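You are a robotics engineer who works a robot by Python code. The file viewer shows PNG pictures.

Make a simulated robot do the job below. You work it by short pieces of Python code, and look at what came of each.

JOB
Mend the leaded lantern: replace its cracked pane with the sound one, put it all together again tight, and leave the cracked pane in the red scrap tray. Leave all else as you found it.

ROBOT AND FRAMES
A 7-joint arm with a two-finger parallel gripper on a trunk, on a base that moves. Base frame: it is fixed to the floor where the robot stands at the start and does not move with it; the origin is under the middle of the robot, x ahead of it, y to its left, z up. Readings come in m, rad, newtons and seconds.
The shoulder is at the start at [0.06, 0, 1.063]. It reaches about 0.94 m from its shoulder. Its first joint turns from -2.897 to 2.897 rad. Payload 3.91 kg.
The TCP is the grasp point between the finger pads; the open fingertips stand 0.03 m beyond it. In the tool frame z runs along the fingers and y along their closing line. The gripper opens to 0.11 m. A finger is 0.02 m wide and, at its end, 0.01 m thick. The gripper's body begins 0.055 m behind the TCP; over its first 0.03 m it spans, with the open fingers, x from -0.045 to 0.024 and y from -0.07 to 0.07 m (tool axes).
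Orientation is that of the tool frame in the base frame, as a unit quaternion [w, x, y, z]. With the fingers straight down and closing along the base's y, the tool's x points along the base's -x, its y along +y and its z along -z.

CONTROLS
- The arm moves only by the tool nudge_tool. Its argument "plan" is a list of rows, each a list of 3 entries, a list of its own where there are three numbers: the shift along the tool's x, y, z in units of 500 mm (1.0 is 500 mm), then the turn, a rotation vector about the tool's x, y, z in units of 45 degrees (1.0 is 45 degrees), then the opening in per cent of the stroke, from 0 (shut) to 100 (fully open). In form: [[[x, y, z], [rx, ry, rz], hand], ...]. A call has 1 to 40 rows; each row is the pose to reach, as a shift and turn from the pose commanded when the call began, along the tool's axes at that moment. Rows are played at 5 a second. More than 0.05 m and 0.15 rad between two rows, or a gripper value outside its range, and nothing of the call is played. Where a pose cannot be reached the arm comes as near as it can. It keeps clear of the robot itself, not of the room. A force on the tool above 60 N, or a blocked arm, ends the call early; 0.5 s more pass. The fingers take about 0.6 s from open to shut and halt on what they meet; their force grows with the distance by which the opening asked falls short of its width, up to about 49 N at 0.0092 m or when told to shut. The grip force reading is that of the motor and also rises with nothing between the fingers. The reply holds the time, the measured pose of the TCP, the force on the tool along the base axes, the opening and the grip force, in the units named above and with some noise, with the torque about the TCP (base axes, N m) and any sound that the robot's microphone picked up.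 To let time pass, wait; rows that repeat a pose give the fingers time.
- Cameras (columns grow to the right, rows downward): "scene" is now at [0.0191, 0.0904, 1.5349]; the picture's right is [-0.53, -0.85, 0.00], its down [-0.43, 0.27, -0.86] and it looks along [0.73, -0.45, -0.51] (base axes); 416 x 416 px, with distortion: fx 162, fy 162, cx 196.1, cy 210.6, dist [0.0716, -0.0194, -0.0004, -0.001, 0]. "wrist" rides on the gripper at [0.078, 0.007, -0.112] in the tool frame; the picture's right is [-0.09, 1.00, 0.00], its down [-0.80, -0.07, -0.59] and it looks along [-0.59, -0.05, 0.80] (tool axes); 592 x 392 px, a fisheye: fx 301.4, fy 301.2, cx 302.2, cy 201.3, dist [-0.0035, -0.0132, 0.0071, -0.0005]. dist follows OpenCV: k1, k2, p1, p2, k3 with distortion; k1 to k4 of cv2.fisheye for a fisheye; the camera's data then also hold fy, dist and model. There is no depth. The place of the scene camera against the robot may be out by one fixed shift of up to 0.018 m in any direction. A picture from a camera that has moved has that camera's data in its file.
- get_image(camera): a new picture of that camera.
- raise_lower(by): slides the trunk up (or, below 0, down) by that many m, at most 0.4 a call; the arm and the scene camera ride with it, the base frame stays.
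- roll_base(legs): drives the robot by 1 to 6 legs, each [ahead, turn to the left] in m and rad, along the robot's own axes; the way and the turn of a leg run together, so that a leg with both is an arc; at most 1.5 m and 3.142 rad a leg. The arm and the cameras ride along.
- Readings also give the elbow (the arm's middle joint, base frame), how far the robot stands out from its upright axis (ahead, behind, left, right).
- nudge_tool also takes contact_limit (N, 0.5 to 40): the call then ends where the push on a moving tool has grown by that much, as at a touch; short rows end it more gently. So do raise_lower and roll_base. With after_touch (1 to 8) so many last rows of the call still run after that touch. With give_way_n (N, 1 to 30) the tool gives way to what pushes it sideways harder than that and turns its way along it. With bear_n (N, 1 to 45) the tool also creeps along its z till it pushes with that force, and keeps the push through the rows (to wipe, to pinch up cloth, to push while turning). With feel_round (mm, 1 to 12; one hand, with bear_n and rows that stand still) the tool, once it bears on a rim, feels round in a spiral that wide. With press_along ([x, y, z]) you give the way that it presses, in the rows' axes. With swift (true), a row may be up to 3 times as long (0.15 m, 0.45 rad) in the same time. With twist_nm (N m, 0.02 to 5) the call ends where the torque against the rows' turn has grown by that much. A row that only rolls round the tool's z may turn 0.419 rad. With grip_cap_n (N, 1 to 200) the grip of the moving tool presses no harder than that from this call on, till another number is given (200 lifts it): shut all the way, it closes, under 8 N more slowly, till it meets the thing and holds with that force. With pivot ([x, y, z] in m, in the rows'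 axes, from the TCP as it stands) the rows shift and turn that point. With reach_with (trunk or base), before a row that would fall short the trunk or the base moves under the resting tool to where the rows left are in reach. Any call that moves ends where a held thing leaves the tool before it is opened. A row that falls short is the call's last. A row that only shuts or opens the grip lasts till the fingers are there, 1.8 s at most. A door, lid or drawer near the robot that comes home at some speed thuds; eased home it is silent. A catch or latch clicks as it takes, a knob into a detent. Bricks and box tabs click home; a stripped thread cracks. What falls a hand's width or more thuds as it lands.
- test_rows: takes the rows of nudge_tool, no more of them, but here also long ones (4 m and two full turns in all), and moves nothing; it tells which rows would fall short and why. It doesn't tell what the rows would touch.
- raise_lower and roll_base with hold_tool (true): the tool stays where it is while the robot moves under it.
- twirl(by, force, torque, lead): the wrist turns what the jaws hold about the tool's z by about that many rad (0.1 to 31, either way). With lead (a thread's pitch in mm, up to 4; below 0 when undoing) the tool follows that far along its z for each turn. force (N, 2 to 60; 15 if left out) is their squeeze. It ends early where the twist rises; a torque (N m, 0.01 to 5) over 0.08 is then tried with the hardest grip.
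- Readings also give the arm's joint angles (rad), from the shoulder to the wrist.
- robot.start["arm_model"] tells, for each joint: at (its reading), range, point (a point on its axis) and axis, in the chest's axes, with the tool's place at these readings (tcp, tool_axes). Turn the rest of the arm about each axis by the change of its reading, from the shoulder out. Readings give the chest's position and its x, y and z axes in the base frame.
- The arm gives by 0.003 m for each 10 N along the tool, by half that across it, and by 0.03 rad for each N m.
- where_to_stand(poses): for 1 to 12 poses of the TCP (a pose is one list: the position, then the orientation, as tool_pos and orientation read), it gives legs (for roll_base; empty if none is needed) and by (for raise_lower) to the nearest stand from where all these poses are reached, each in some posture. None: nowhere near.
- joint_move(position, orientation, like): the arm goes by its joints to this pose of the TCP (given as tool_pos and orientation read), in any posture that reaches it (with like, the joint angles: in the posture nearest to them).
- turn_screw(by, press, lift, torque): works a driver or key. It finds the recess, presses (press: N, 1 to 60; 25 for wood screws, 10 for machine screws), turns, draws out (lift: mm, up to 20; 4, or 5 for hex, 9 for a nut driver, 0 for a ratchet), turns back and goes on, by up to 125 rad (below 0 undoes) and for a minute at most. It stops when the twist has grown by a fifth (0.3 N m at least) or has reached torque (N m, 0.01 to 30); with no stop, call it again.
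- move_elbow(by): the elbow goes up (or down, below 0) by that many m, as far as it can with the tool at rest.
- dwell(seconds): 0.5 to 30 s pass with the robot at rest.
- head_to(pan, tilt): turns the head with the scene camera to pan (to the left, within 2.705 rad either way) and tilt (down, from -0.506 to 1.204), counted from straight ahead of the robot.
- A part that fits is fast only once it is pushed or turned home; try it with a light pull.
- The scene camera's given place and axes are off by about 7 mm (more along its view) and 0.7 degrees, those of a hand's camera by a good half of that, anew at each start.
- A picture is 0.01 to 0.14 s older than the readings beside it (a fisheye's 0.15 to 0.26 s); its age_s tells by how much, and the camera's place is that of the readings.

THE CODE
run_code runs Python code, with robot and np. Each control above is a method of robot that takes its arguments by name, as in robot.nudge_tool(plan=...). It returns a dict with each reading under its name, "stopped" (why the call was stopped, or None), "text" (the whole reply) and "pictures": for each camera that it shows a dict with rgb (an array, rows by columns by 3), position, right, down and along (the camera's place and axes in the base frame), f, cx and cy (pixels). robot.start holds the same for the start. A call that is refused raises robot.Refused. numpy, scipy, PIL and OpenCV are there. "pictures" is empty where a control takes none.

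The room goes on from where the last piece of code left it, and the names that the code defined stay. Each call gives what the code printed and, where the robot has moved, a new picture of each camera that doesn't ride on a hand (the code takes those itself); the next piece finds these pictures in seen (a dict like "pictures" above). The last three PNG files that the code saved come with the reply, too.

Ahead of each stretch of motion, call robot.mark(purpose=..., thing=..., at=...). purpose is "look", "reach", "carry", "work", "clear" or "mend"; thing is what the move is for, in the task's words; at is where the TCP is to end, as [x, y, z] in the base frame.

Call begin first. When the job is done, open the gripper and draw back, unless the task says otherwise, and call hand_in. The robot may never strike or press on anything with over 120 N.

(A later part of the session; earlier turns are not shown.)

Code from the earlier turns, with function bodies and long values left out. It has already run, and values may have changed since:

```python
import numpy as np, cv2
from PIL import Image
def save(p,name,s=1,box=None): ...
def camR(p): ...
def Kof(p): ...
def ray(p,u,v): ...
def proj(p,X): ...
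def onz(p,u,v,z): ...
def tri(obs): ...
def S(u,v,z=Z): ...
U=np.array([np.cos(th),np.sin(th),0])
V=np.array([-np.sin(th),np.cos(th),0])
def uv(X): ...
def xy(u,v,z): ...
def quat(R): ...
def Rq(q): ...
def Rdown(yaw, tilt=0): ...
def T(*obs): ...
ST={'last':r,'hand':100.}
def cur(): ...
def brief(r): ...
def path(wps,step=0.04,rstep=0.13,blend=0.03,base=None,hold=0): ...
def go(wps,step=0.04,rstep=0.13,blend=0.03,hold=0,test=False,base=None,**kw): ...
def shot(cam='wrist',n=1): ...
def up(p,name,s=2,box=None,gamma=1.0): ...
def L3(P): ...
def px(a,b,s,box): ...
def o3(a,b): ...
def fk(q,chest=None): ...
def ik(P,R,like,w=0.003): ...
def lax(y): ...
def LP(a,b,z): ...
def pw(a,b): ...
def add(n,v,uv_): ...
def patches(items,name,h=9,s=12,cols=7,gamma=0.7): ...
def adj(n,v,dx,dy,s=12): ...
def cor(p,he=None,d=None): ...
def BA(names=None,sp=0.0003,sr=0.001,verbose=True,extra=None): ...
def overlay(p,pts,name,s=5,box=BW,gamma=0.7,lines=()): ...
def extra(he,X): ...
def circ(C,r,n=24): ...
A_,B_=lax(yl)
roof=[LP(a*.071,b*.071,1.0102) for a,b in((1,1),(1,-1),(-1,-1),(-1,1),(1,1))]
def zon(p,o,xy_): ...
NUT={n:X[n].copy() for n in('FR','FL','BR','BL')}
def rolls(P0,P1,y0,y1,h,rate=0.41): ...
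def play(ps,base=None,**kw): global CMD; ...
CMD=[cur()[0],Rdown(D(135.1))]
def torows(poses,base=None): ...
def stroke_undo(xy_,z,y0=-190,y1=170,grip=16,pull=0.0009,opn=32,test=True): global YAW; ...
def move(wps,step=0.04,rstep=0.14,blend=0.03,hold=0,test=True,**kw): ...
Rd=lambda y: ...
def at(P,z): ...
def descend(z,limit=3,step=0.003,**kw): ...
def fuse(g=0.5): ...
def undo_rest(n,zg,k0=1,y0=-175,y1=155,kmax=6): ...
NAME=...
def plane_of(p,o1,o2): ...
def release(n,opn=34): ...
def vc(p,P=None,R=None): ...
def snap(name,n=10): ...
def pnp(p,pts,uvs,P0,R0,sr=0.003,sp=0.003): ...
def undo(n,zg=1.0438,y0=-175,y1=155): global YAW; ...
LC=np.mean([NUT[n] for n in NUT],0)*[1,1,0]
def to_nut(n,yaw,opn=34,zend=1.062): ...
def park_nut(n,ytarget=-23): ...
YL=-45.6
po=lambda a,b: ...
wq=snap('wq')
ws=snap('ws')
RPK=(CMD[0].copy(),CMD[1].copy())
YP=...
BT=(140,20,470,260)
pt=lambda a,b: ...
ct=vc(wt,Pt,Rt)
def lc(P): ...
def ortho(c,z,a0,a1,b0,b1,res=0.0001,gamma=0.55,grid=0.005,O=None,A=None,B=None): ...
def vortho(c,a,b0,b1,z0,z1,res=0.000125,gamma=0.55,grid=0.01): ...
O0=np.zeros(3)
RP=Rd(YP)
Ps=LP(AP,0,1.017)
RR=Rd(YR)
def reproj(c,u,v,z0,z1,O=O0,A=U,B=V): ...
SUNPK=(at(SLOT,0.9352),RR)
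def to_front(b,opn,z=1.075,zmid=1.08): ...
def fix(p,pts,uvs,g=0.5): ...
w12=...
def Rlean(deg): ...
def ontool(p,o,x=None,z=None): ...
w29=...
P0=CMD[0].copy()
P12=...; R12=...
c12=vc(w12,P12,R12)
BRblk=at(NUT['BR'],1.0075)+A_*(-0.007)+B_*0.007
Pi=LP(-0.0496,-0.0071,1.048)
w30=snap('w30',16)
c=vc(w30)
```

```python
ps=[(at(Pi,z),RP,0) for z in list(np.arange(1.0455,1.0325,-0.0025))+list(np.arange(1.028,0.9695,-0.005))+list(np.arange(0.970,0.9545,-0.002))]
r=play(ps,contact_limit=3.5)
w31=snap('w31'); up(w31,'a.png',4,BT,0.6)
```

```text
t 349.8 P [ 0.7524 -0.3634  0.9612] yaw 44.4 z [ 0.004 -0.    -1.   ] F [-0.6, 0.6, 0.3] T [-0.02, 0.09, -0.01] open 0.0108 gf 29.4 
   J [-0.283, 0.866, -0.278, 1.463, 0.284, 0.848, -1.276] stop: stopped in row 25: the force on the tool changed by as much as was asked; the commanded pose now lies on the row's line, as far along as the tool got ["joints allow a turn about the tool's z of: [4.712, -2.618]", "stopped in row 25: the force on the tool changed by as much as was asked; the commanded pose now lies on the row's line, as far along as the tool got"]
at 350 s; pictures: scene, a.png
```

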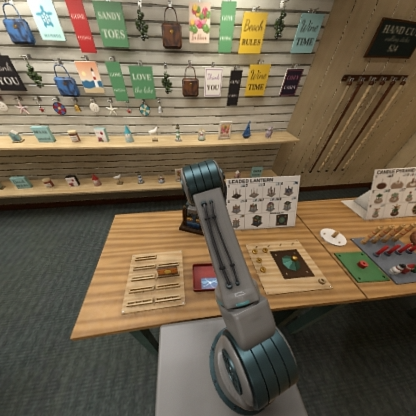

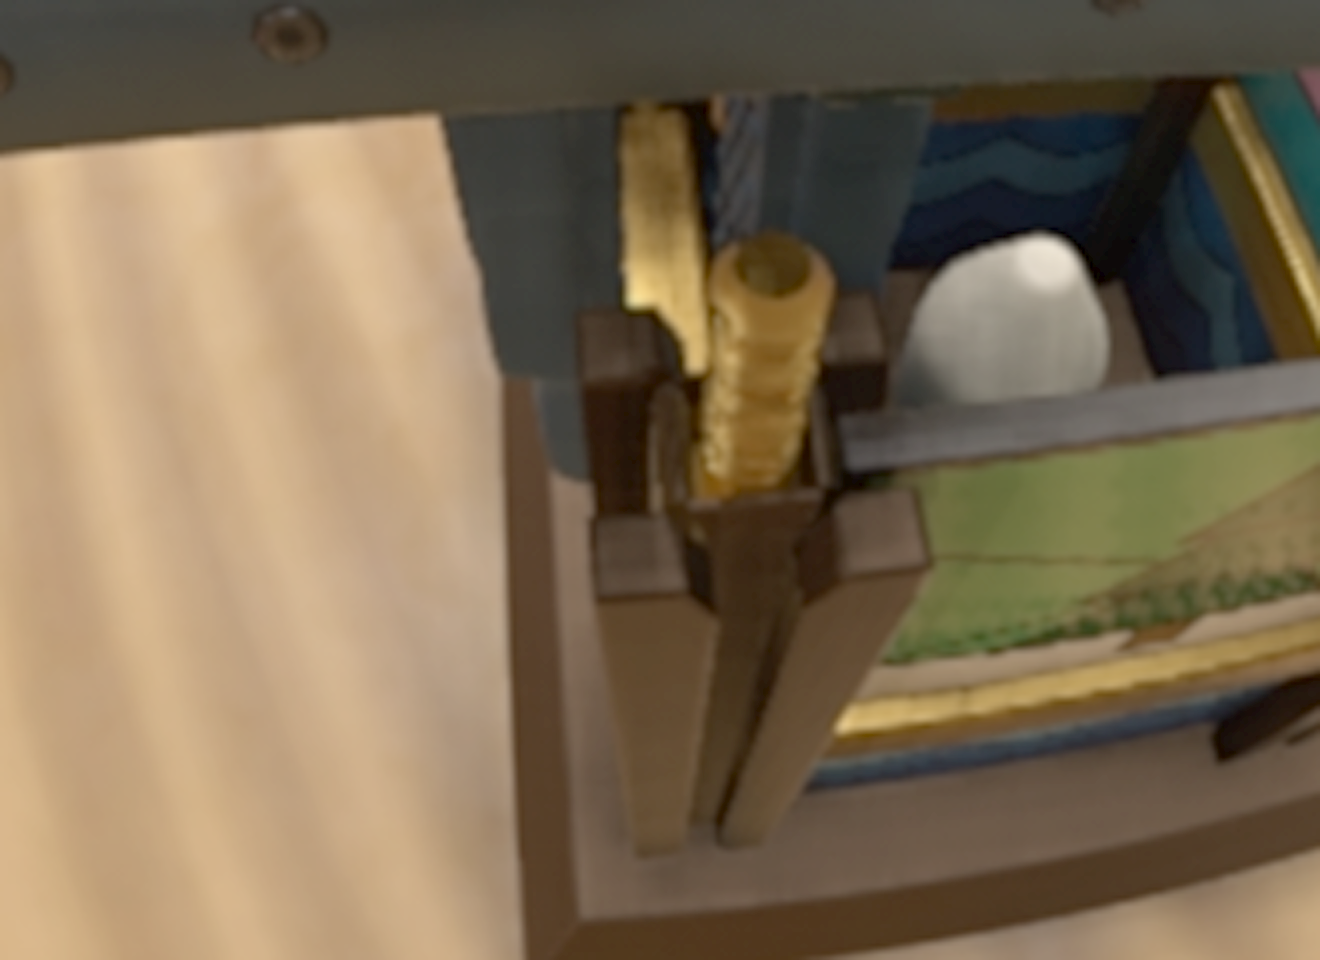

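```python
CMD[0]=at(Pi,0.9615); CMD[1]=RP
robot.mark(purpose='clear',thing='brass bar above the sound pane',at=L3(at(Pi,1.07)))
play([(CMD[0],RP,21)])
move([(at(Pi,1.068),RP,21)],step=0.025)
w32=snap('w32'); up(w32,'a.png',4,BT,0.6)
PS=SUNPK[0].copy()
robot.mark(purpose='reach',thing='picture pane above the sound pane',at=L3(PS))
move([(LP(-0.125,0.02,1.07),Rd(YP+6),21),(at(PS,1.02),RR,21),(at(PS,0.968),RR,21)],blend=0.015,hold=2); fuse(0.2)
w33=snap('w33'); c=vc(w33)
Image.fromarray(np.hstack([ortho(c,0.867,0.55,0.59,0.045,0.165,0.00012,1.0,0.005,O=O0,A=U,B=V),ortho(c,0.9237,0.55,0.59,0.045,0.165,0.00012,0.8,0.005,O=O0,A=U,B=V)])).save('b.png'); print(uv(PS),uv(CMD[0]))
```

```text
t 350.3 P [ 0.7525 -0.3633  0.961 ] yaw 44.4 z [ 0.004 -0.    -1.   ] F [-0.3, -0.9, 0.3] T [0.0, -0.05, 0.01] open 0.0231 gf 0.2 
   J [-0.283, 0.866, -0.279, 1.463, 0.284, 0.848, -1.276] stop: None ['mean force: [0.29, 0.05, 0.41]', "joints allow a turn about the tool's z of: [4.712, -2.618]"]
t 351.9 P [ 0.7506 -0.3626  1.0687] yaw 44.4 z [ 0.005 -0.002 -1.   ] F [-0.8, -0.3, 0.0] T [0.02, 0.02, 0.02] open 0.0231 gf 0.0 
   J [-0.295, 0.712, -0.297, 1.41, 0.223, 1.047, -1.232] stop: None ["joints allow a turn about the tool's z of: [4.712, -2.443]"]
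t 354.7 P [ 0.5663 -0.1215  0.9667] yaw 67.3 z [ 0.004  0.001 -1.   ] F [-0.3, 0.9, -1.0] T [0.03, -0.02, 0.0] open 0.0231 gf 0.0 
   J [-0.71, 0.468, -0.154, 2.241, 0.161, 0.438, -1.159] stop: None ['mean force: [0.25, 0.29, -0.31]', "joints allow a turn about the tool's z of: [5.061, -2.967]"]
   err mm [-0.2 -0.2 -1.3] mrad [ 0.6 -4.4 -2.6]
[0.5696 0.1057 0.9352] [0.5696 0.1057 0.9677]
at 355 s; pictures: scene, a.png, b.png
```

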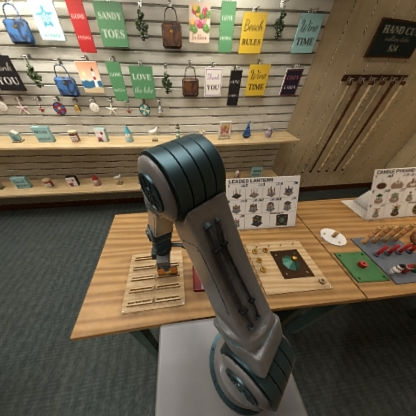

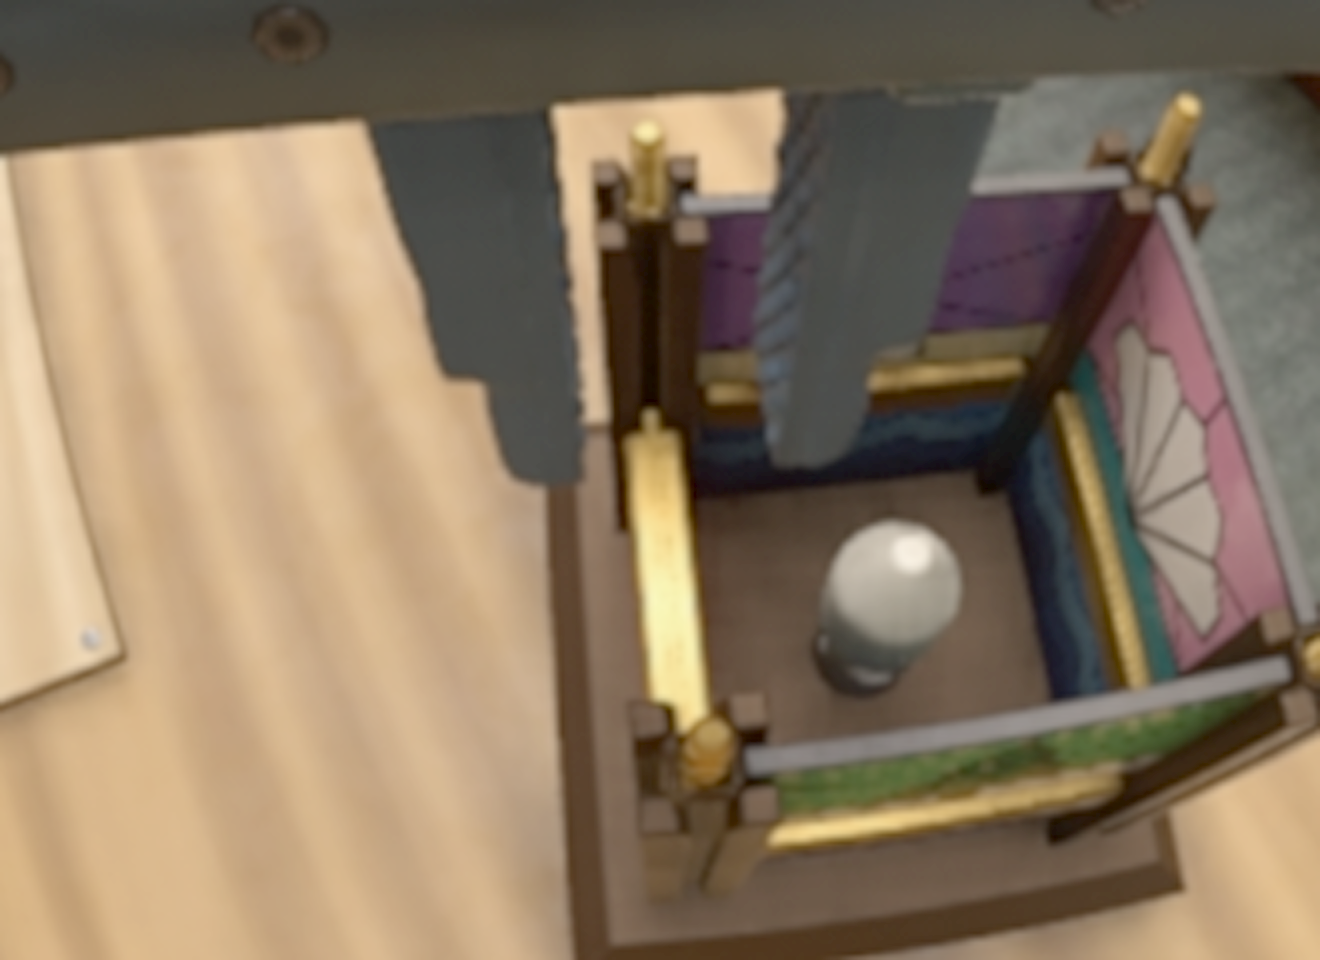

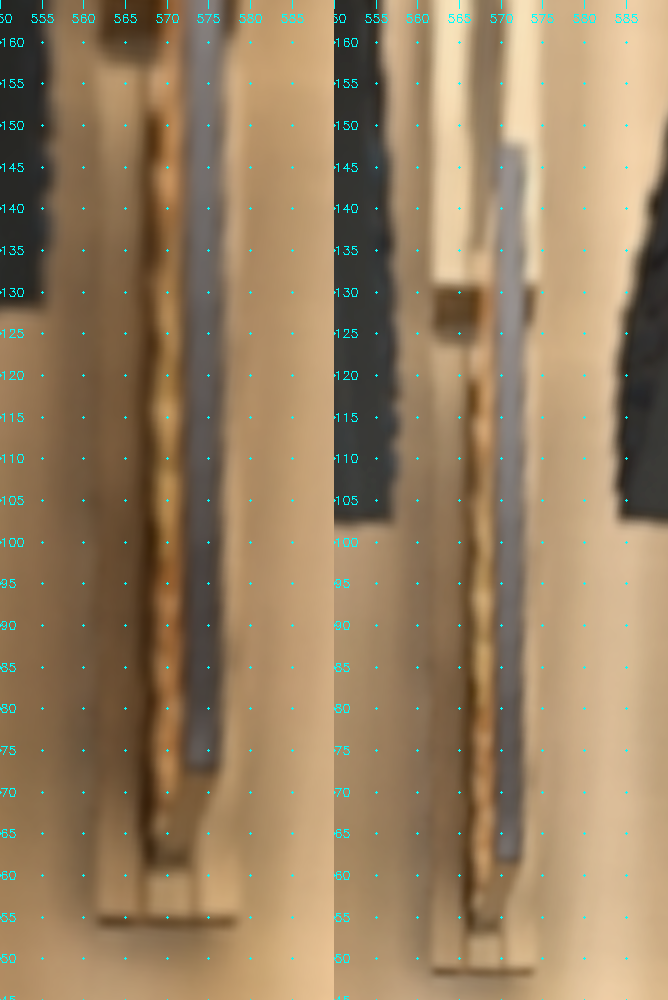

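```python
Pg=xy(0.5702,0.1050,0.9352)
play(path([(Pg,RR,16)],step=0.015,base=tuple(CMD),hold=1)+[(Pg,RR,0)]*2,grip_cap_n=30)
robot.mark(purpose='carry',thing='picture pane above the sound pane',at=L3(Ps))
if ST['last']['opening']>0.002:
    r=move([(at(Pg,0.955),None,None)],step=0.01,contact_limit=6)
    if not r['stopped']:
        move([(at(Pg,1.04),None,None),(LP(-0.135,0.02,1.118),Rd(YP+5),None),(at(Ps,1.118),RP,None),(at(Ps,1.106),RP,None)],blend=0.015,hold=2); fuse(0.2)
        w34=snap('w34',16); overlay(vc(w34),[NUT[n] for n in NUT],'a.png',4,BT,0.6)
```

```text
t 357.0 P [ 0.5659 -0.1216  0.9349] yaw 67.3 z [ 0.003 -0.001 -1.   ] F [-0.9, -0.8, 1.1] T [0.01, -0.03, 0.02] open 0.0031 gf 29.7 
   J [-0.681, 0.55, -0.12, 2.241, 0.178, 0.356, -1.175] stop: None ['mean force: [0.31, -0.22, 0.08]', "joints allow a turn about the tool's z of: [5.061, -3.142]"]
t 358.3 P [ 0.5661 -0.1213  0.956 ] yaw 67.3 z [ 0.003 -0.001 -1.   ] F [0.3, 0.0, -0.7] T [-0.03, 0.0, 0.0] open 0.0031 gf 29.7 
   J [-0.693, 0.501, -0.136, 2.239, 0.161, 0.408, -1.161] stop: None ["joints allow a turn about the tool's z of: [5.061, -2.967]"]
t 361.4 P [ 0.7569 -0.3588  1.1055] yaw 44.4 z [-0.001  0.002 -1.   ] F [-0.4, 0.0, -1.3] T [0.0, 0.0, -0.01] open 0.0031 gf 29.7 
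   J [-0.319, 0.695, -0.335, 1.333, 0.234, 1.152, -1.225] stop: None ['mean force: [0.36, -0.16, -0.53]', "joints allow a turn about the tool's z of: [4.712, -2.443]"]
   err mm [-0.4  0.2 -0.5] mrad [1.9 0.8 0.2]
at 361 s; pictures: scene, a.png
```

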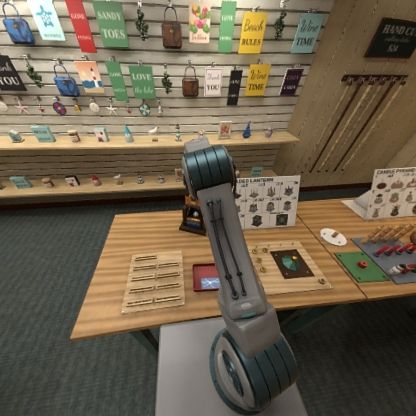

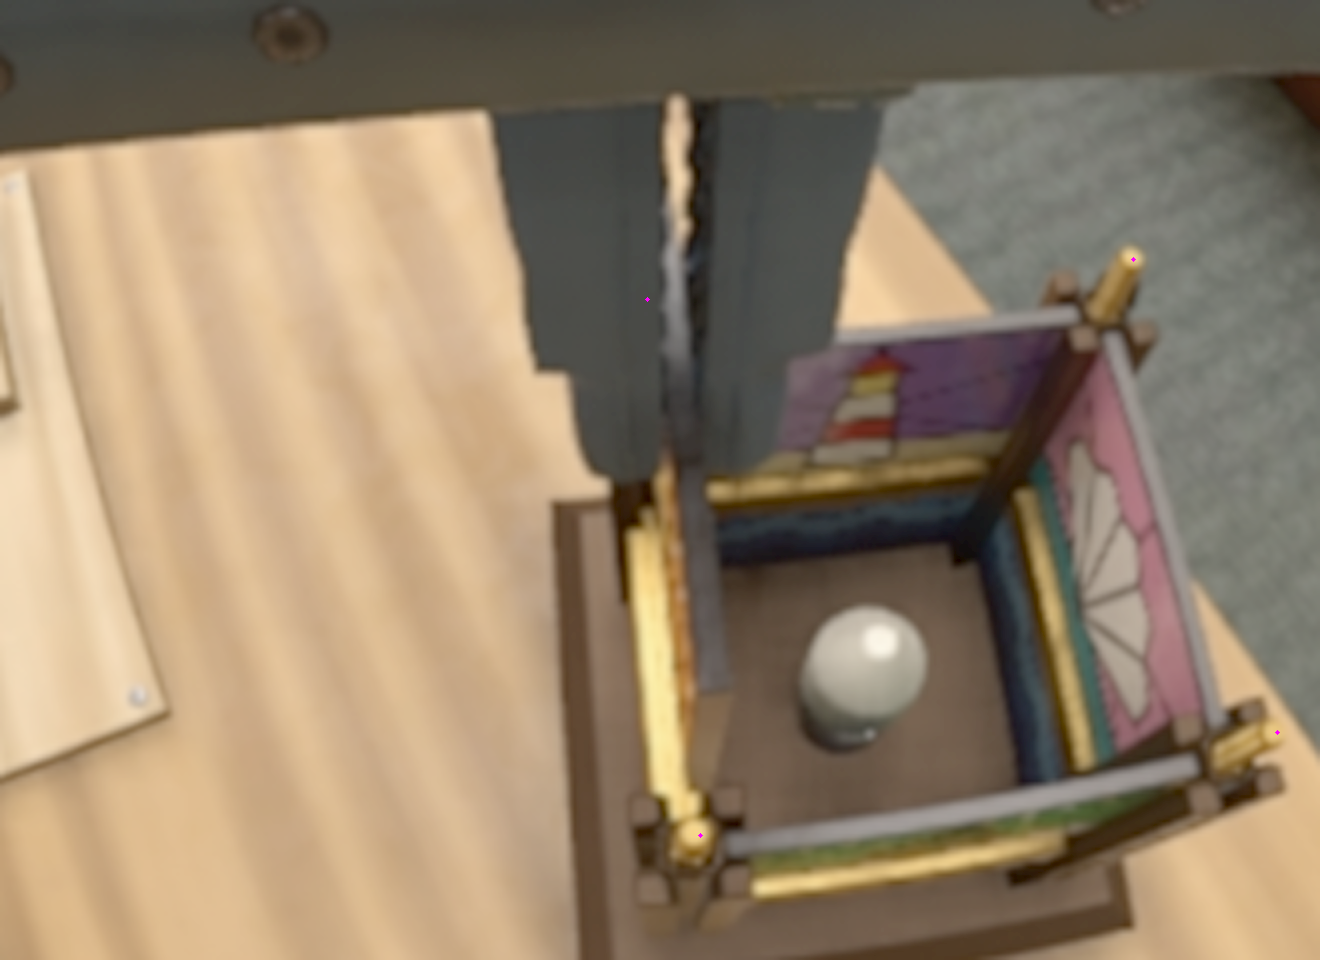

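```python
P34,R34=pnp(w34,[NUT['FR'],NUT['BL'],NUT['BR']],[pt(694,833),pt(1132,259),pt(1272,732)],CMD[0],CMD[1],sp=0.002,sr=0.002); c=vc(w34,P34,R34)
e=lc(onz(c,*pt(712,688),P34[2]-0.0115)); print('CMD',lc(CMD[0]),'pnp',lc(P34),'near top',e,'near bottom',lc(onz(c,*pt(703,788),P34[2]-0.076)))
db=(-43.3-e[1]+lc(P34)[1])/1000; print(db)
CMD[0]=0.6*CMD[0]+0.4*P34
Pi=LP(-0.0495,db,1.0885)
play(path([(at(Pi,1.099),RP,0),(Pi,RP,0)],step=0.008,base=tuple(CMD),hold=1),contact_limit=3)
w35=snap('w35',16); c=vc(w35)
Image.fromarray(np.hstack([ortho(c,z,-0.063,-0.036,-0.063,-0.02,0.00006,0.6) for z in(1.0075,CMD[0][2]-0.076)])).save('b.png')
```

```text
pnp d mm [ 0.3 -0.6 -0.1] mrad [-0.3  0.2  1.6] res [-0.1 -0.1  0.4  0.  -0.2  0. ]
CMD [ -49.3813   -0.0232 1105.9   ] pnp [ -48.7041   -0.2536 1105.7971] near top [ -48.6339  -43.1777 1094.2971] near bottom [ -47.6885  -42.9756 1029.7971]
-0.0003759339532441148
t 362.8 P [ 0.7559 -0.358   1.087 ] yaw 44.4 z [-0.001  0.002 -1.   ] F [0.6, 0.3, 0.0] T [0.0, 0.0, -0.02] open 0.0031 gf 30.2 
   J [-0.318, 0.709, -0.328, 1.36, 0.237, 1.112, -1.229] stop: None ["joints allow a turn about the tool's z of: [4.712, -2.443]"]
at 363 s; pictures: scene, b.png
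```

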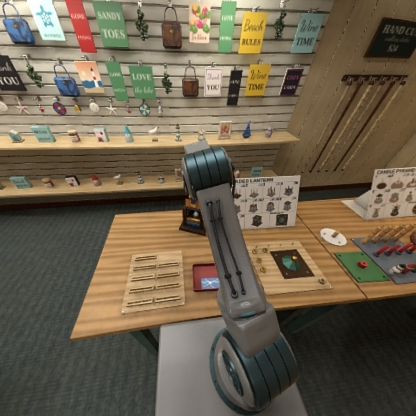

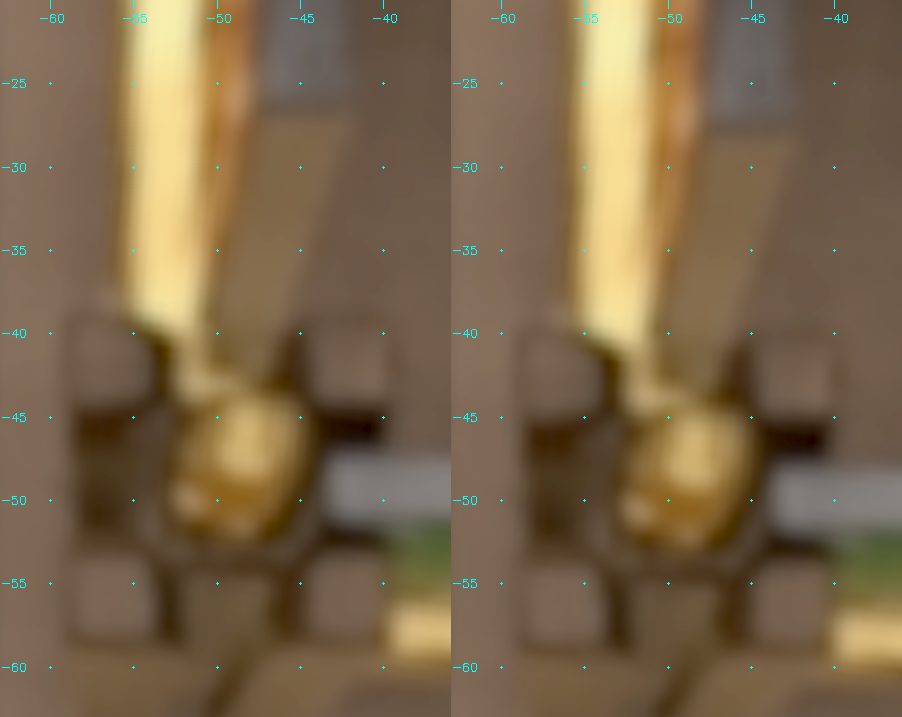

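```python
Pi=Pi-A_*0.0002
ps=[(at(Pi,z),RP,0) for z in list(np.arange(1.086,1.0735,-0.0025))+list(np.arange(1.070,1.0245,-0.005))+list(np.arange(1.023,1.0105,-0.002))]
r=play(ps,contact_limit=3.5)
w36=snap('w36'); up(w36,'a.png',4,BT,0.6)
```

```text
t 367.8 P [ 0.7579 -0.3591  1.0175] yaw 44.4 z [-0.001  0.002 -1.   ] F [-0.1, -0.5, 0.4] T [0.04, 0.01, -0.03] open 0.0031 gf 30.1 
   J [-0.3, 0.792, -0.293, 1.421, 0.253, 0.965, -1.243] stop: stopped in row 22: the force on the tool changed by as much as was asked; the commanded pose now lies on the row's line, as far along as the tool got ["joints allow a turn about the tool's z of: [4.712, -2.443]", "stopped in row 22: the force on the tool changed by as much as was asked; the commanded pose now lies on the row's line, as far along as the tool got"]
at 368 s; pictures: scene, a.png
```

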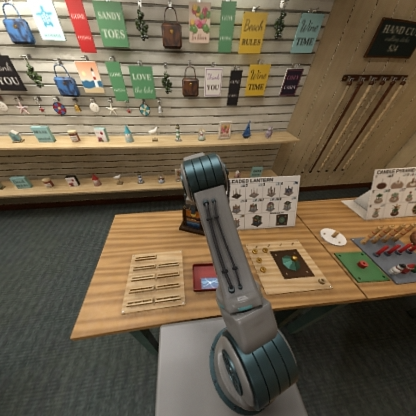

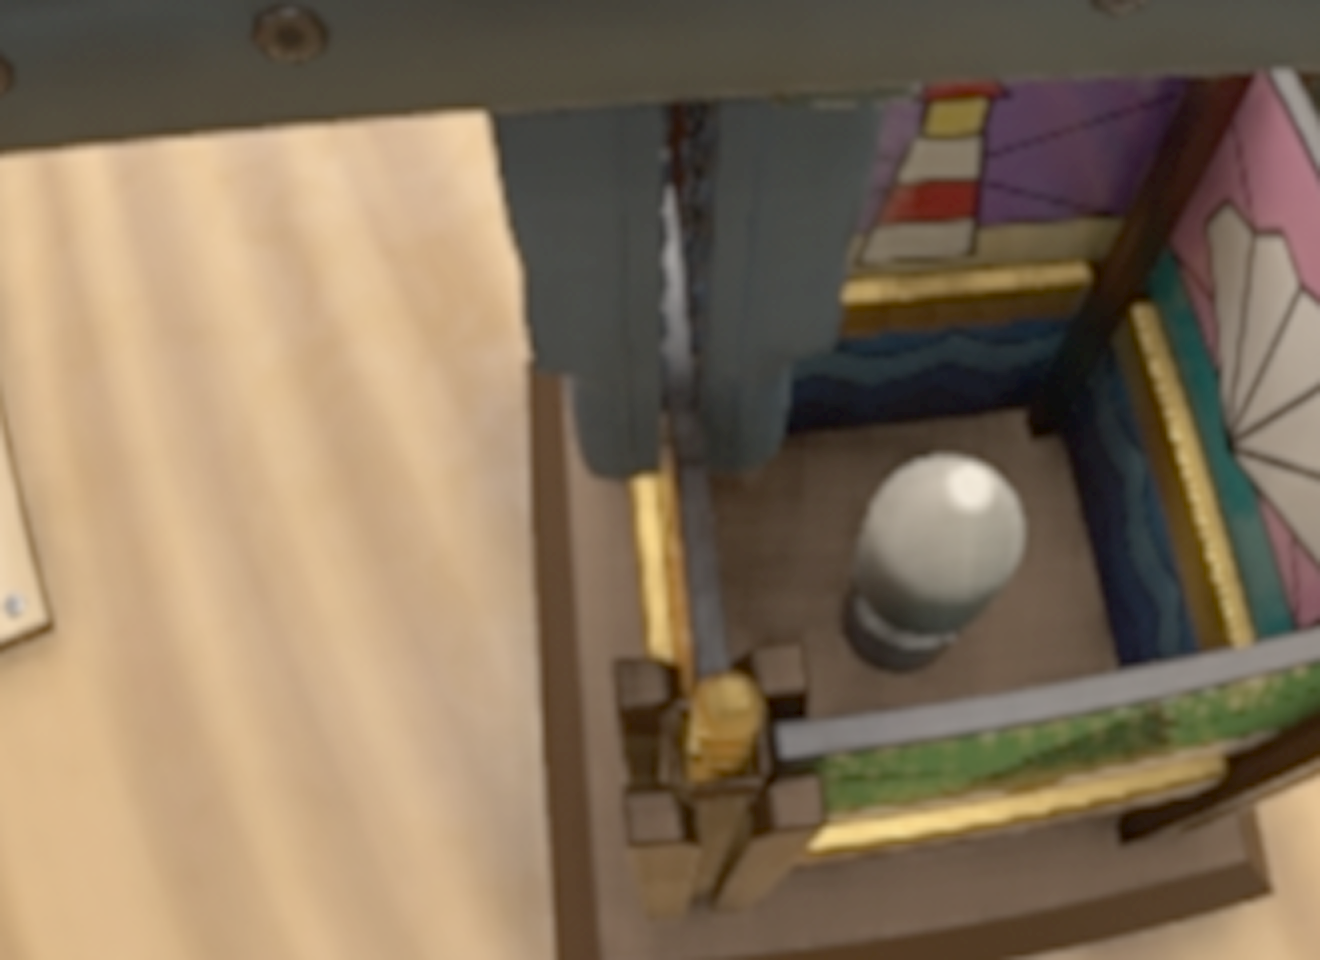

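```python
CMD[0]=at(Pi,1.0172); CMD[1]=RP
robot.mark(purpose='clear',thing='picture pane above the sound pane',at=L3(at(Pi,1.09)))
play([(CMD[0],RP,20)])
move([(at(Pi,1.085),RP,26)],step=0.025)
w37=snap('w37'); Image.fromarray(np.hstack([ortho(cc,1.0065,-0.065,0.065,-0.065,0.065,0.00018) for cc in(ct,vc(w37))])).save('a.png')
PR=RPK[0].copy(); print(uv(PR))
robot.mark(purpose='reach',thing='roof of the lantern',at=L3(PR))
move([(LP(-0.2,-0.1,1.075),Rd(15),32),(at(PR,0.99),Rd(-20),36),(at(PR,0.953),Rd(-22.6),36)],blend=0.02,hold=2); fuse(0.2)
w38=snap('w38')
Image.fromarray(np.hstack([ortho(vc(p),0.858,0.48,0.65,-0.575,-0.405,0.00024,0.6,0.01,O=O0,A=U,B=V) for p in(ws,w38)])).save('b.png')
```

```text
t 368.3 P [ 0.7563 -0.3582  1.0177] yaw 44.4 z [-0.001  0.002 -1.   ] F [-0.1, -0.9, 0.5] T [0.0, -0.03, 0.04] open 0.0221 gf 0.0 
   J [-0.298, 0.792, -0.293, 1.422, 0.253, 0.965, -1.244] stop: None ['mean force: [0.19, 0.21, 0.04]', "joints allow a turn about the tool's z of: [4.712, -2.443]"]
t 369.9 P [ 0.7554 -0.3576  1.0855] yaw 44.4 z [ 0.  0. -1.] F [0.5, 0.2, 0.4] T [-0.01, 0.02, -0.01] open 0.0287 gf 0.0 
   J [-0.304, 0.702, -0.302, 1.374, 0.218, 1.098, -1.215] stop: None ["joints allow a turn about the tool's z of: [4.712, -2.443]"]
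[ 0.565  -0.49    0.9191]
t 374.0 P [ 0.3316 -0.6703  0.953 ] yaw -22.4 z [ 0.003  0.004 -1.   ] F [0.1, -0.8, 0.1] T [-0.06, 0.02, -0.01] open 0.0394 gf 0.0 
   J [0.463, 0.766, -0.543, 1.824, 0.581, 0.719, -1.353] stop: None ['mean force: [-0.33, -0.22, -0.35]', "joints allow a turn about the tool's z of: [4.712, -2.967]"]
   err mm [-1.7 -0.8  0. ] mrad [ 3.5 -2.7  4. ]
at 374 s; pictures: scene, a.png, b.png
```

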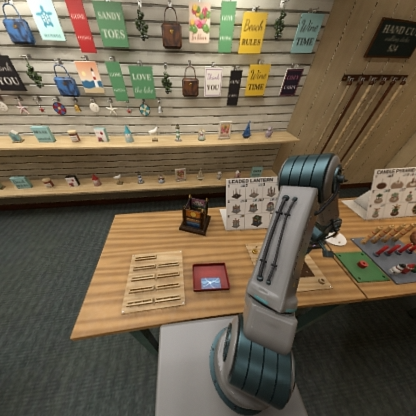

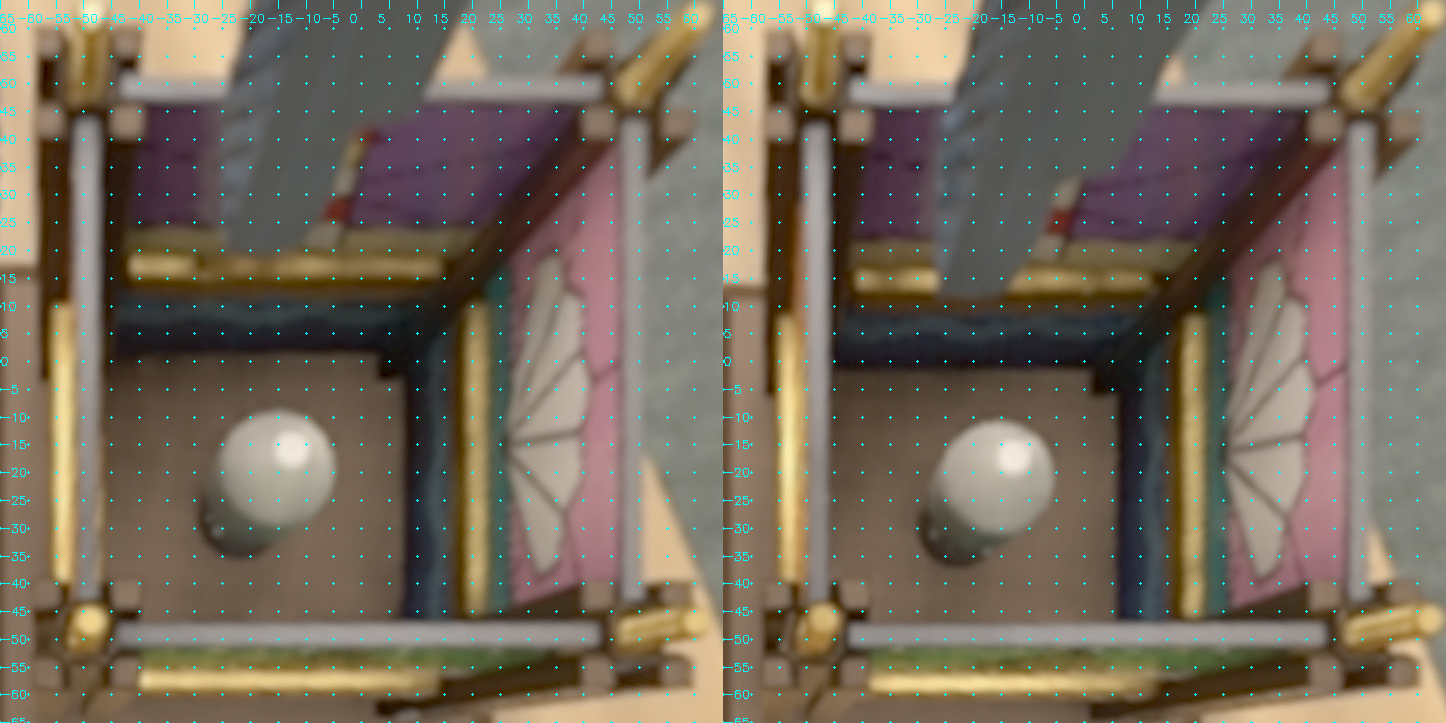

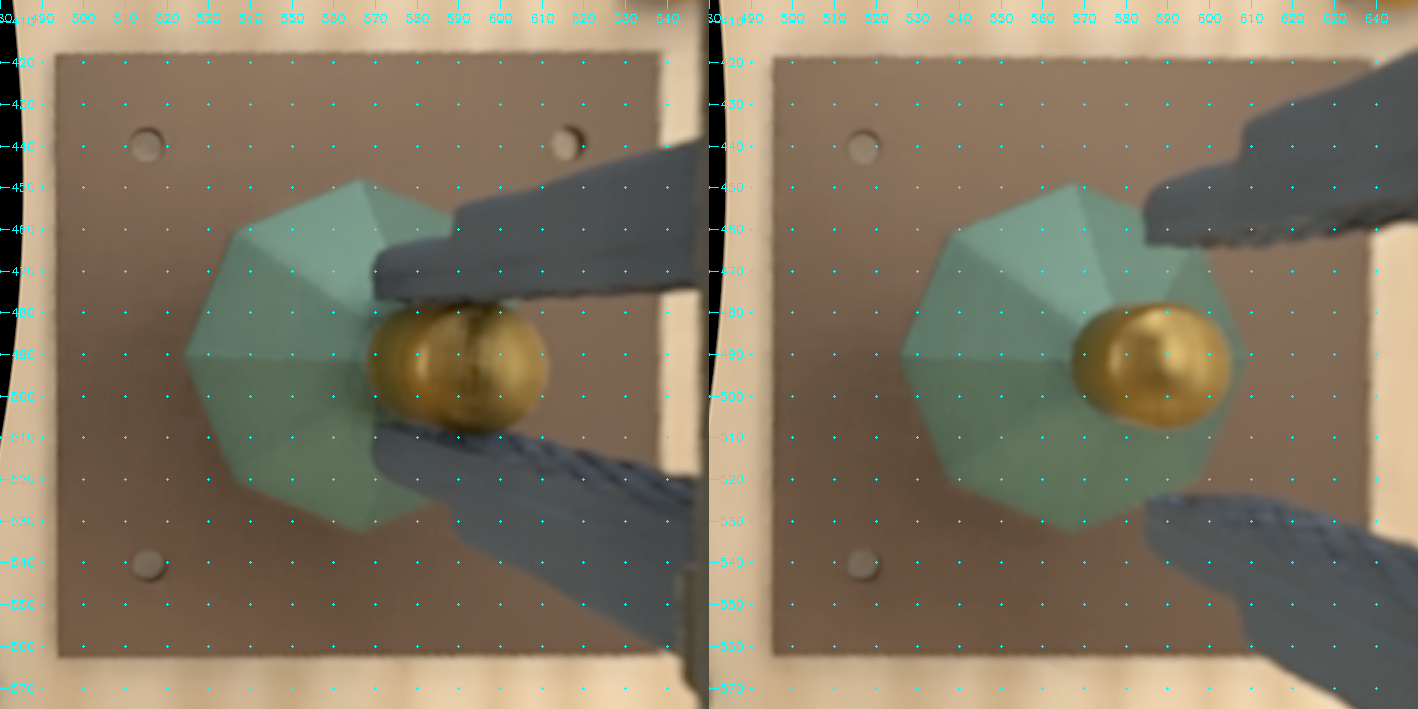

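```python
Pg=xy(0.5657,-0.4903,0.9191); Rg=Rd(-22.7)
play(path([(Pg,Rg,32)],step=0.015,base=tuple(CMD),hold=1)+[(Pg,Rg,0)]*3,grip_cap_n=200)
robot.mark(purpose='carry',thing='roof of the lantern',at=L3(at(LC,1.0695)))
if ST['last']['opening']>0.02:
    move([(at(Pg,0.95),None,None),(at(Pg,1.02),Rd(-24),None),(xy(0.72,-0.14,1.12),Rd(-40),None),(at(LC,1.12),Rd(YL),None),(at(LC,1.103),Rd(YL),None)],step=0.033,blend=0.02,hold=2); fuse(0.2)
    w39=snap('w39',16); overlay(vc(w39),[NUT[n] for n in NUT],'a.png',3,(100,0,520,260),0.7,lines=[[p+[0,0,CMD[0][2]-1.0695] for p in roof]])
```

```text
t 376.1 P [ 0.3316 -0.6699  0.9191] yaw -22.7 z [ 0.  0. -1.] F [0.9, 0.8, 0.8] T [-0.22, 0.15, -0.08] open 0.0227 gf 49.1 
   J [0.492, 0.826, -0.496, 1.824, 0.616, 0.651, -1.372] stop: None ['mean force: [-0.38, 0.17, 0.27]', "joints allow a turn about the tool's z of: [4.712, -2.967]"]
t 381.2 P [ 0.792  -0.3936  1.1033] yaw -45.6 z [-0.001 -0.002 -1.   ] F [0.3, 0.5, -2.8] T [-0.01, 0.04, -0.03] open 0.0227 gf 48.6 
   J [-0.407, 0.885, -0.661, 1.108, 0.513, 1.304, 0.185] stop: None ['mean force: [0.25, 0.3, -3.32]', "joints allow a turn about the tool's z of: [2.967, -3.491]"]
   err mm [0.2 0.6 0.3] mrad [-1.8  0.8 -0.8]
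at 381 s; pictures: scene, a.png
```

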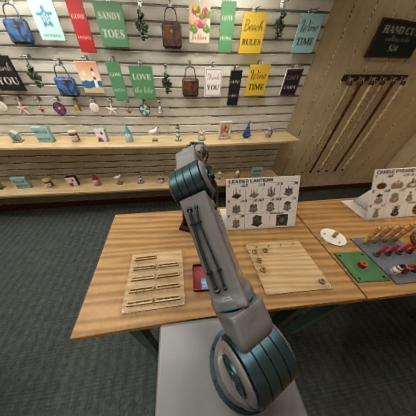

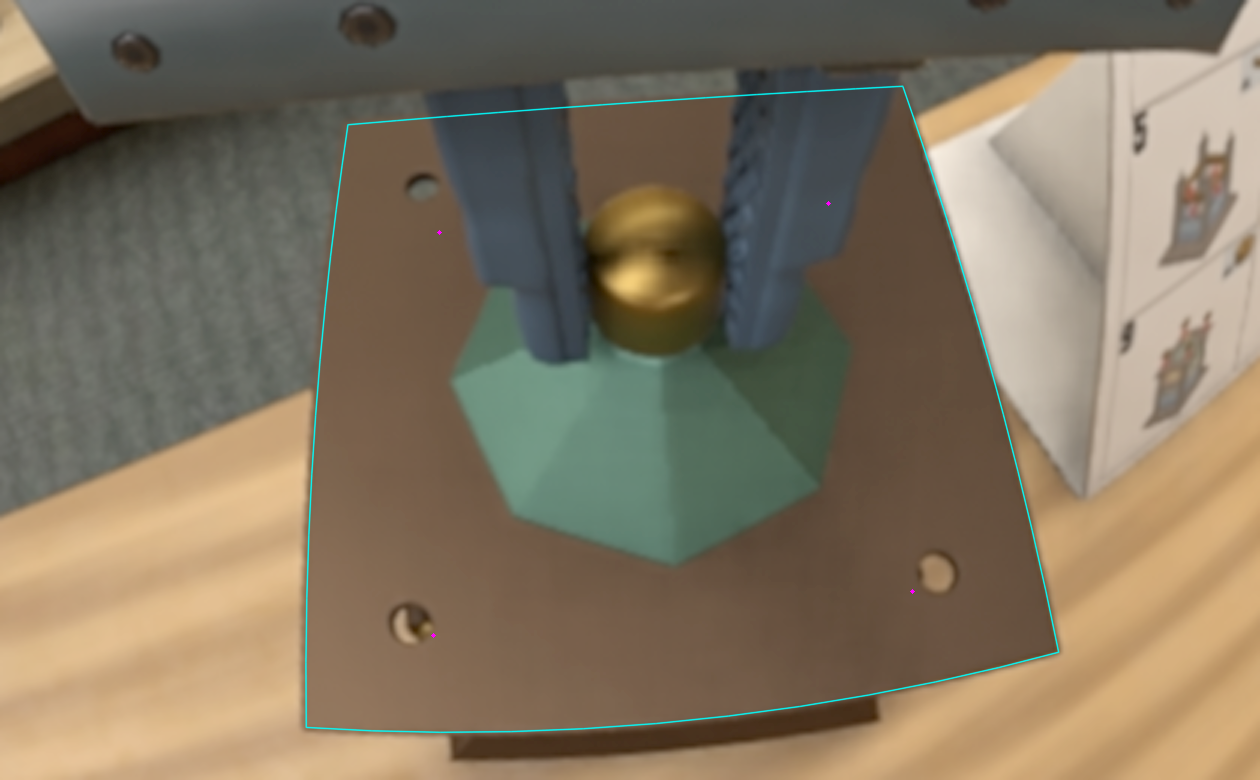

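```python
BR_=(100,0,520,260); pr=lambda a,b:px(a,b,3,BR_)
for nm,p,hs,bs in(('ref',wq,((939,575),(411,629),(421,190)),((449,762),(884,722))),('now',w39,((936,572),(410,623),(422,186)),((451,759),(880,720)))):
    c=vc(p); print(nm,'TCP',lc(p['CP']),'holes',[lc(onz(c,*pr(*h),p['CP'][2]-0.059))[:2].round(1) for h in hs],'base',[lc(onz(c,*pr(*h),0.866))[:2].round(1) for h in bs])
print([lc(NUT[n])[:2].round(1) for n in('FR','FL','BL','BR')])
```

```text
ref TCP [   0.    0. 1100.] holes [array([-49.7, -50. ]), array([-50.4,  49.6]), array([49.4, 49.9])] base [array([-78.6,  80.4]), array([-78.6, -78.3])]
now TCP [  -0.0569    0.1227 1103.06  ] holes [array([-49. , -49.4]), array([-49.3,  49.9]), array([50.5, 49.8])] base [array([-77.5,  80.3]), array([-77.6, -77.6])]
[array([-49.5, -49.5]), array([-49.3,  49.5]), array([49.3, 49.3]), array([ 49.5, -49.3])]
at 381 s; pictures: none, as the robot has not moved
```

```python
Pi=LP(0.0002,0,1.0905)
play(path([(Pi,Rd(YL),0)],step=0.006,base=tuple(CMD),hold=1),contact_limit=3)
w40=snap('w40',16); c=vc(w40); z=CMD[0][2]
Image.fromarray(np.vstack([np.hstack([ortho(c,zz,a-.01,a+.01,b-.01,b+.01,0.00005,0.8) for a,b in((-.0495,-.0495),(-.0495,.0495),(.0495,.0495))]) for zz in(z-0.059,1.0256)])).save('a.png')
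```

```text
t 382.4 P [ 0.7918 -0.3958  1.0903] yaw -45.5 z [ 0.  0. -1.] F [0.2, 0.6, -3.7] T [-0.02, -0.02, 0.0] open 0.0227 gf 48.8 
   J [-0.405, 0.895, -0.654, 1.124, 0.518, 1.278, 0.18] stop: None ["joints allow a turn about the tool's z of: [2.967, -3.665]"]
at 382 s; pictures: scene, a.png
```

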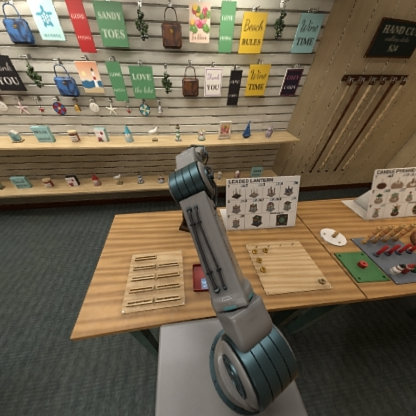

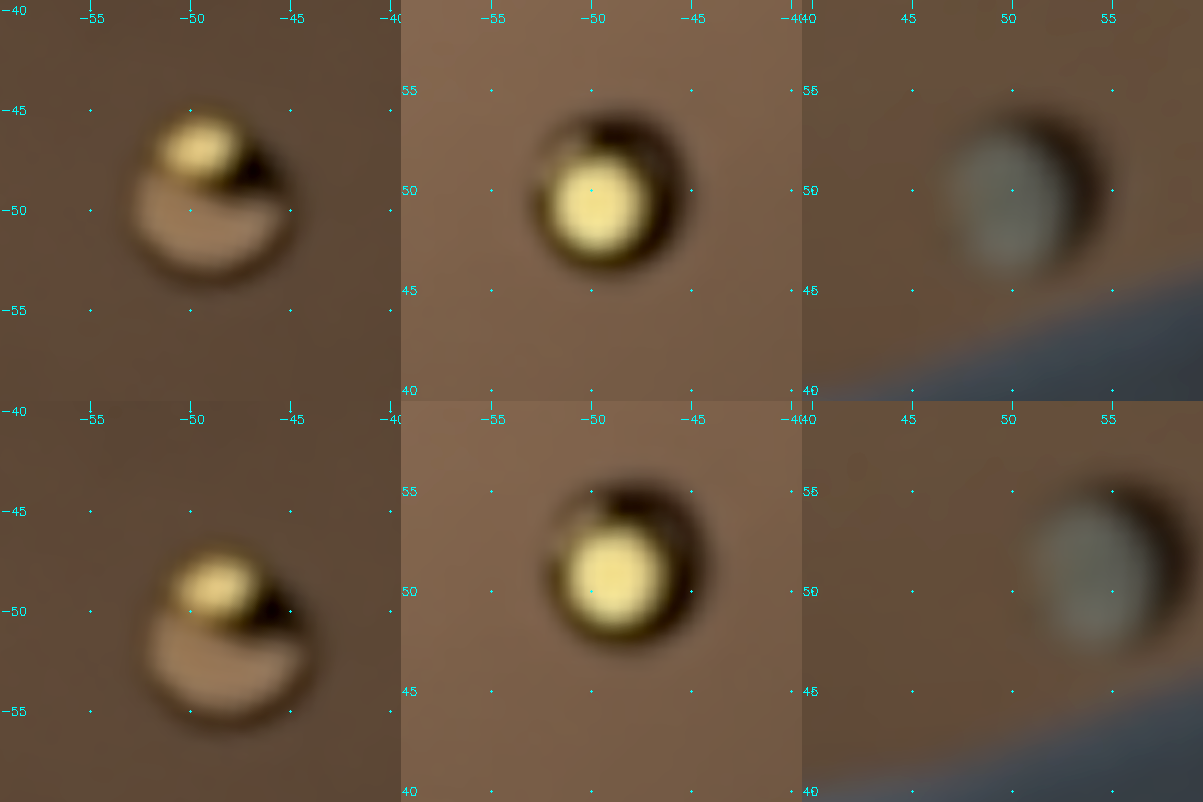

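```python
Pi=LP(0.0005,0.0010,1.0905)
ps=[(at(Pi,z),Rd(YL),0) for z in [1.090]+list(np.arange(1.0885,1.0635,-0.002))]
r=play(ps,contact_limit=5)
w41=snap('w41'); overlay(vc(w41),[NUT[n] for n in NUT],'a.png',3,BR_,0.7,lines=[roof])
```

```text
t 385.8 P [ 0.7931 -0.3935  1.0692] yaw -45.5 z [ 0.002 -0.001 -1.   ] F [-0.1, -0.1, -1.8] T [0.04, -0.08, 0.01] open 0.0227 gf 48.5 
   J [-0.403, 0.918, -0.641, 1.143, 0.525, 1.236, 0.176] stop: stopped in row 14: the force on the tool changed by as much as was asked; the commanded pose now lies on the row's line, as far along as the tool got ["joints allow a turn about the tool's z of: [2.967, -3.84]", "stopped in row 14: the force on the tool changed by as much as was asked; the commanded pose now lies on the row's line, as far along as the tool got"]
at 386 s; pictures: scene, a.png
```

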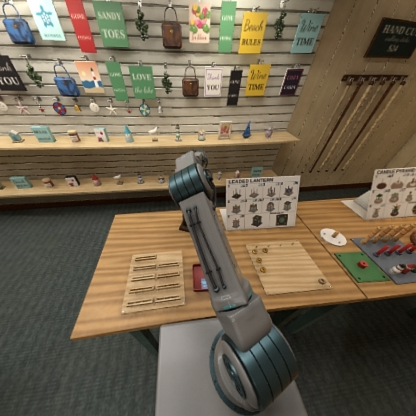

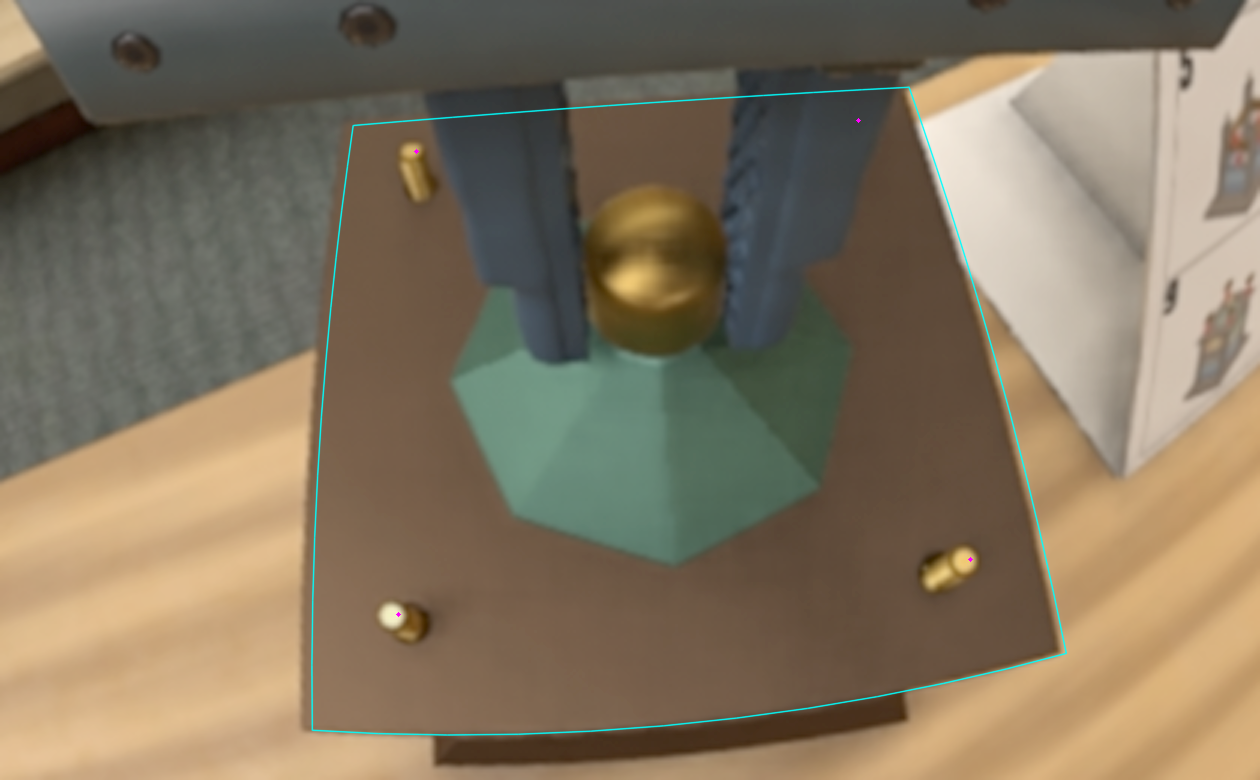

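```python
CMD[0]=at(Pi,1.0695); CMD[1]=Rd(YL)
robot.mark(purpose='clear',thing='roof of the lantern',at=L3(at(Pi,1.115)))
play([(CMD[0],CMD[1],34)])
NP={'FR':xy(0.6391,-0.3393,0),'FL':xy(0.5885,-0.3398,0),'BL':xy(0.6409,-0.3952,0),'BR':xy(0.5395,-0.3390,0)}
def to_park(n,y0,zup=1.113):
    robot.mark(purpose='reach',thing=NAME[n],at=L3(at(NP[n],0.889)))
    P0=CMD[0].copy(); f=lambda t:Rd(y0+(-23-y0)*t)
    move([(at(P0,zup),f(0.03),34),(LP(-0.13,-0.06,1.108),f(0.42),34),(at(NP[n],0.96),f(0.95),34),(at(NP[n],0.910),f(1),34)],blend=0.015,hold=1); fuse(0.2)
    p=snap('pk'+n); c=vc(p); o=uv(CMD[0]); 
    Image.fromarray(ortho(c,0.8715,-0.025,0.025,-0.025,0.025,0.00007,0.9,0.005,O=CMD[0],A=U,B=V)).save('a.png')
to_park('FR',YL)
```

```text
t 386.6 P [ 0.7925 -0.3939  1.0699] yaw -45.5 z [ 0.002 -0.001 -1.   ] F [-0.3, -0.8, -0.4] T [-0.02, 0.04, -0.01] open 0.0379 gf 0.0 
   J [-0.403, 0.915, -0.641, 1.148, 0.525, 1.234, 0.175] stop: None ['mean force: [0.26, -0.04, -0.6]', "joints allow a turn about the tool's z of: [2.967, -3.84]"]
t 390.2 P [ 0.4591 -0.5581  0.9093] yaw -23.3 z [ 0.003  0.004 -1.   ] F [0.0, 0.8, 0.2] T [-0.02, -0.04, 0.03] open 0.0379 gf 0.0 
   J [0.201, 0.763, -0.407, 1.977, 0.59, 0.52, -1.033] stop: None ["joints allow a turn about the tool's z of: [4.538, -3.491]"]
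   err mm [-0.5  0.7 -0.7] mrad [ 3.5 -2.8 -5.5]
at 390 s; pictures: scene, a.png
```

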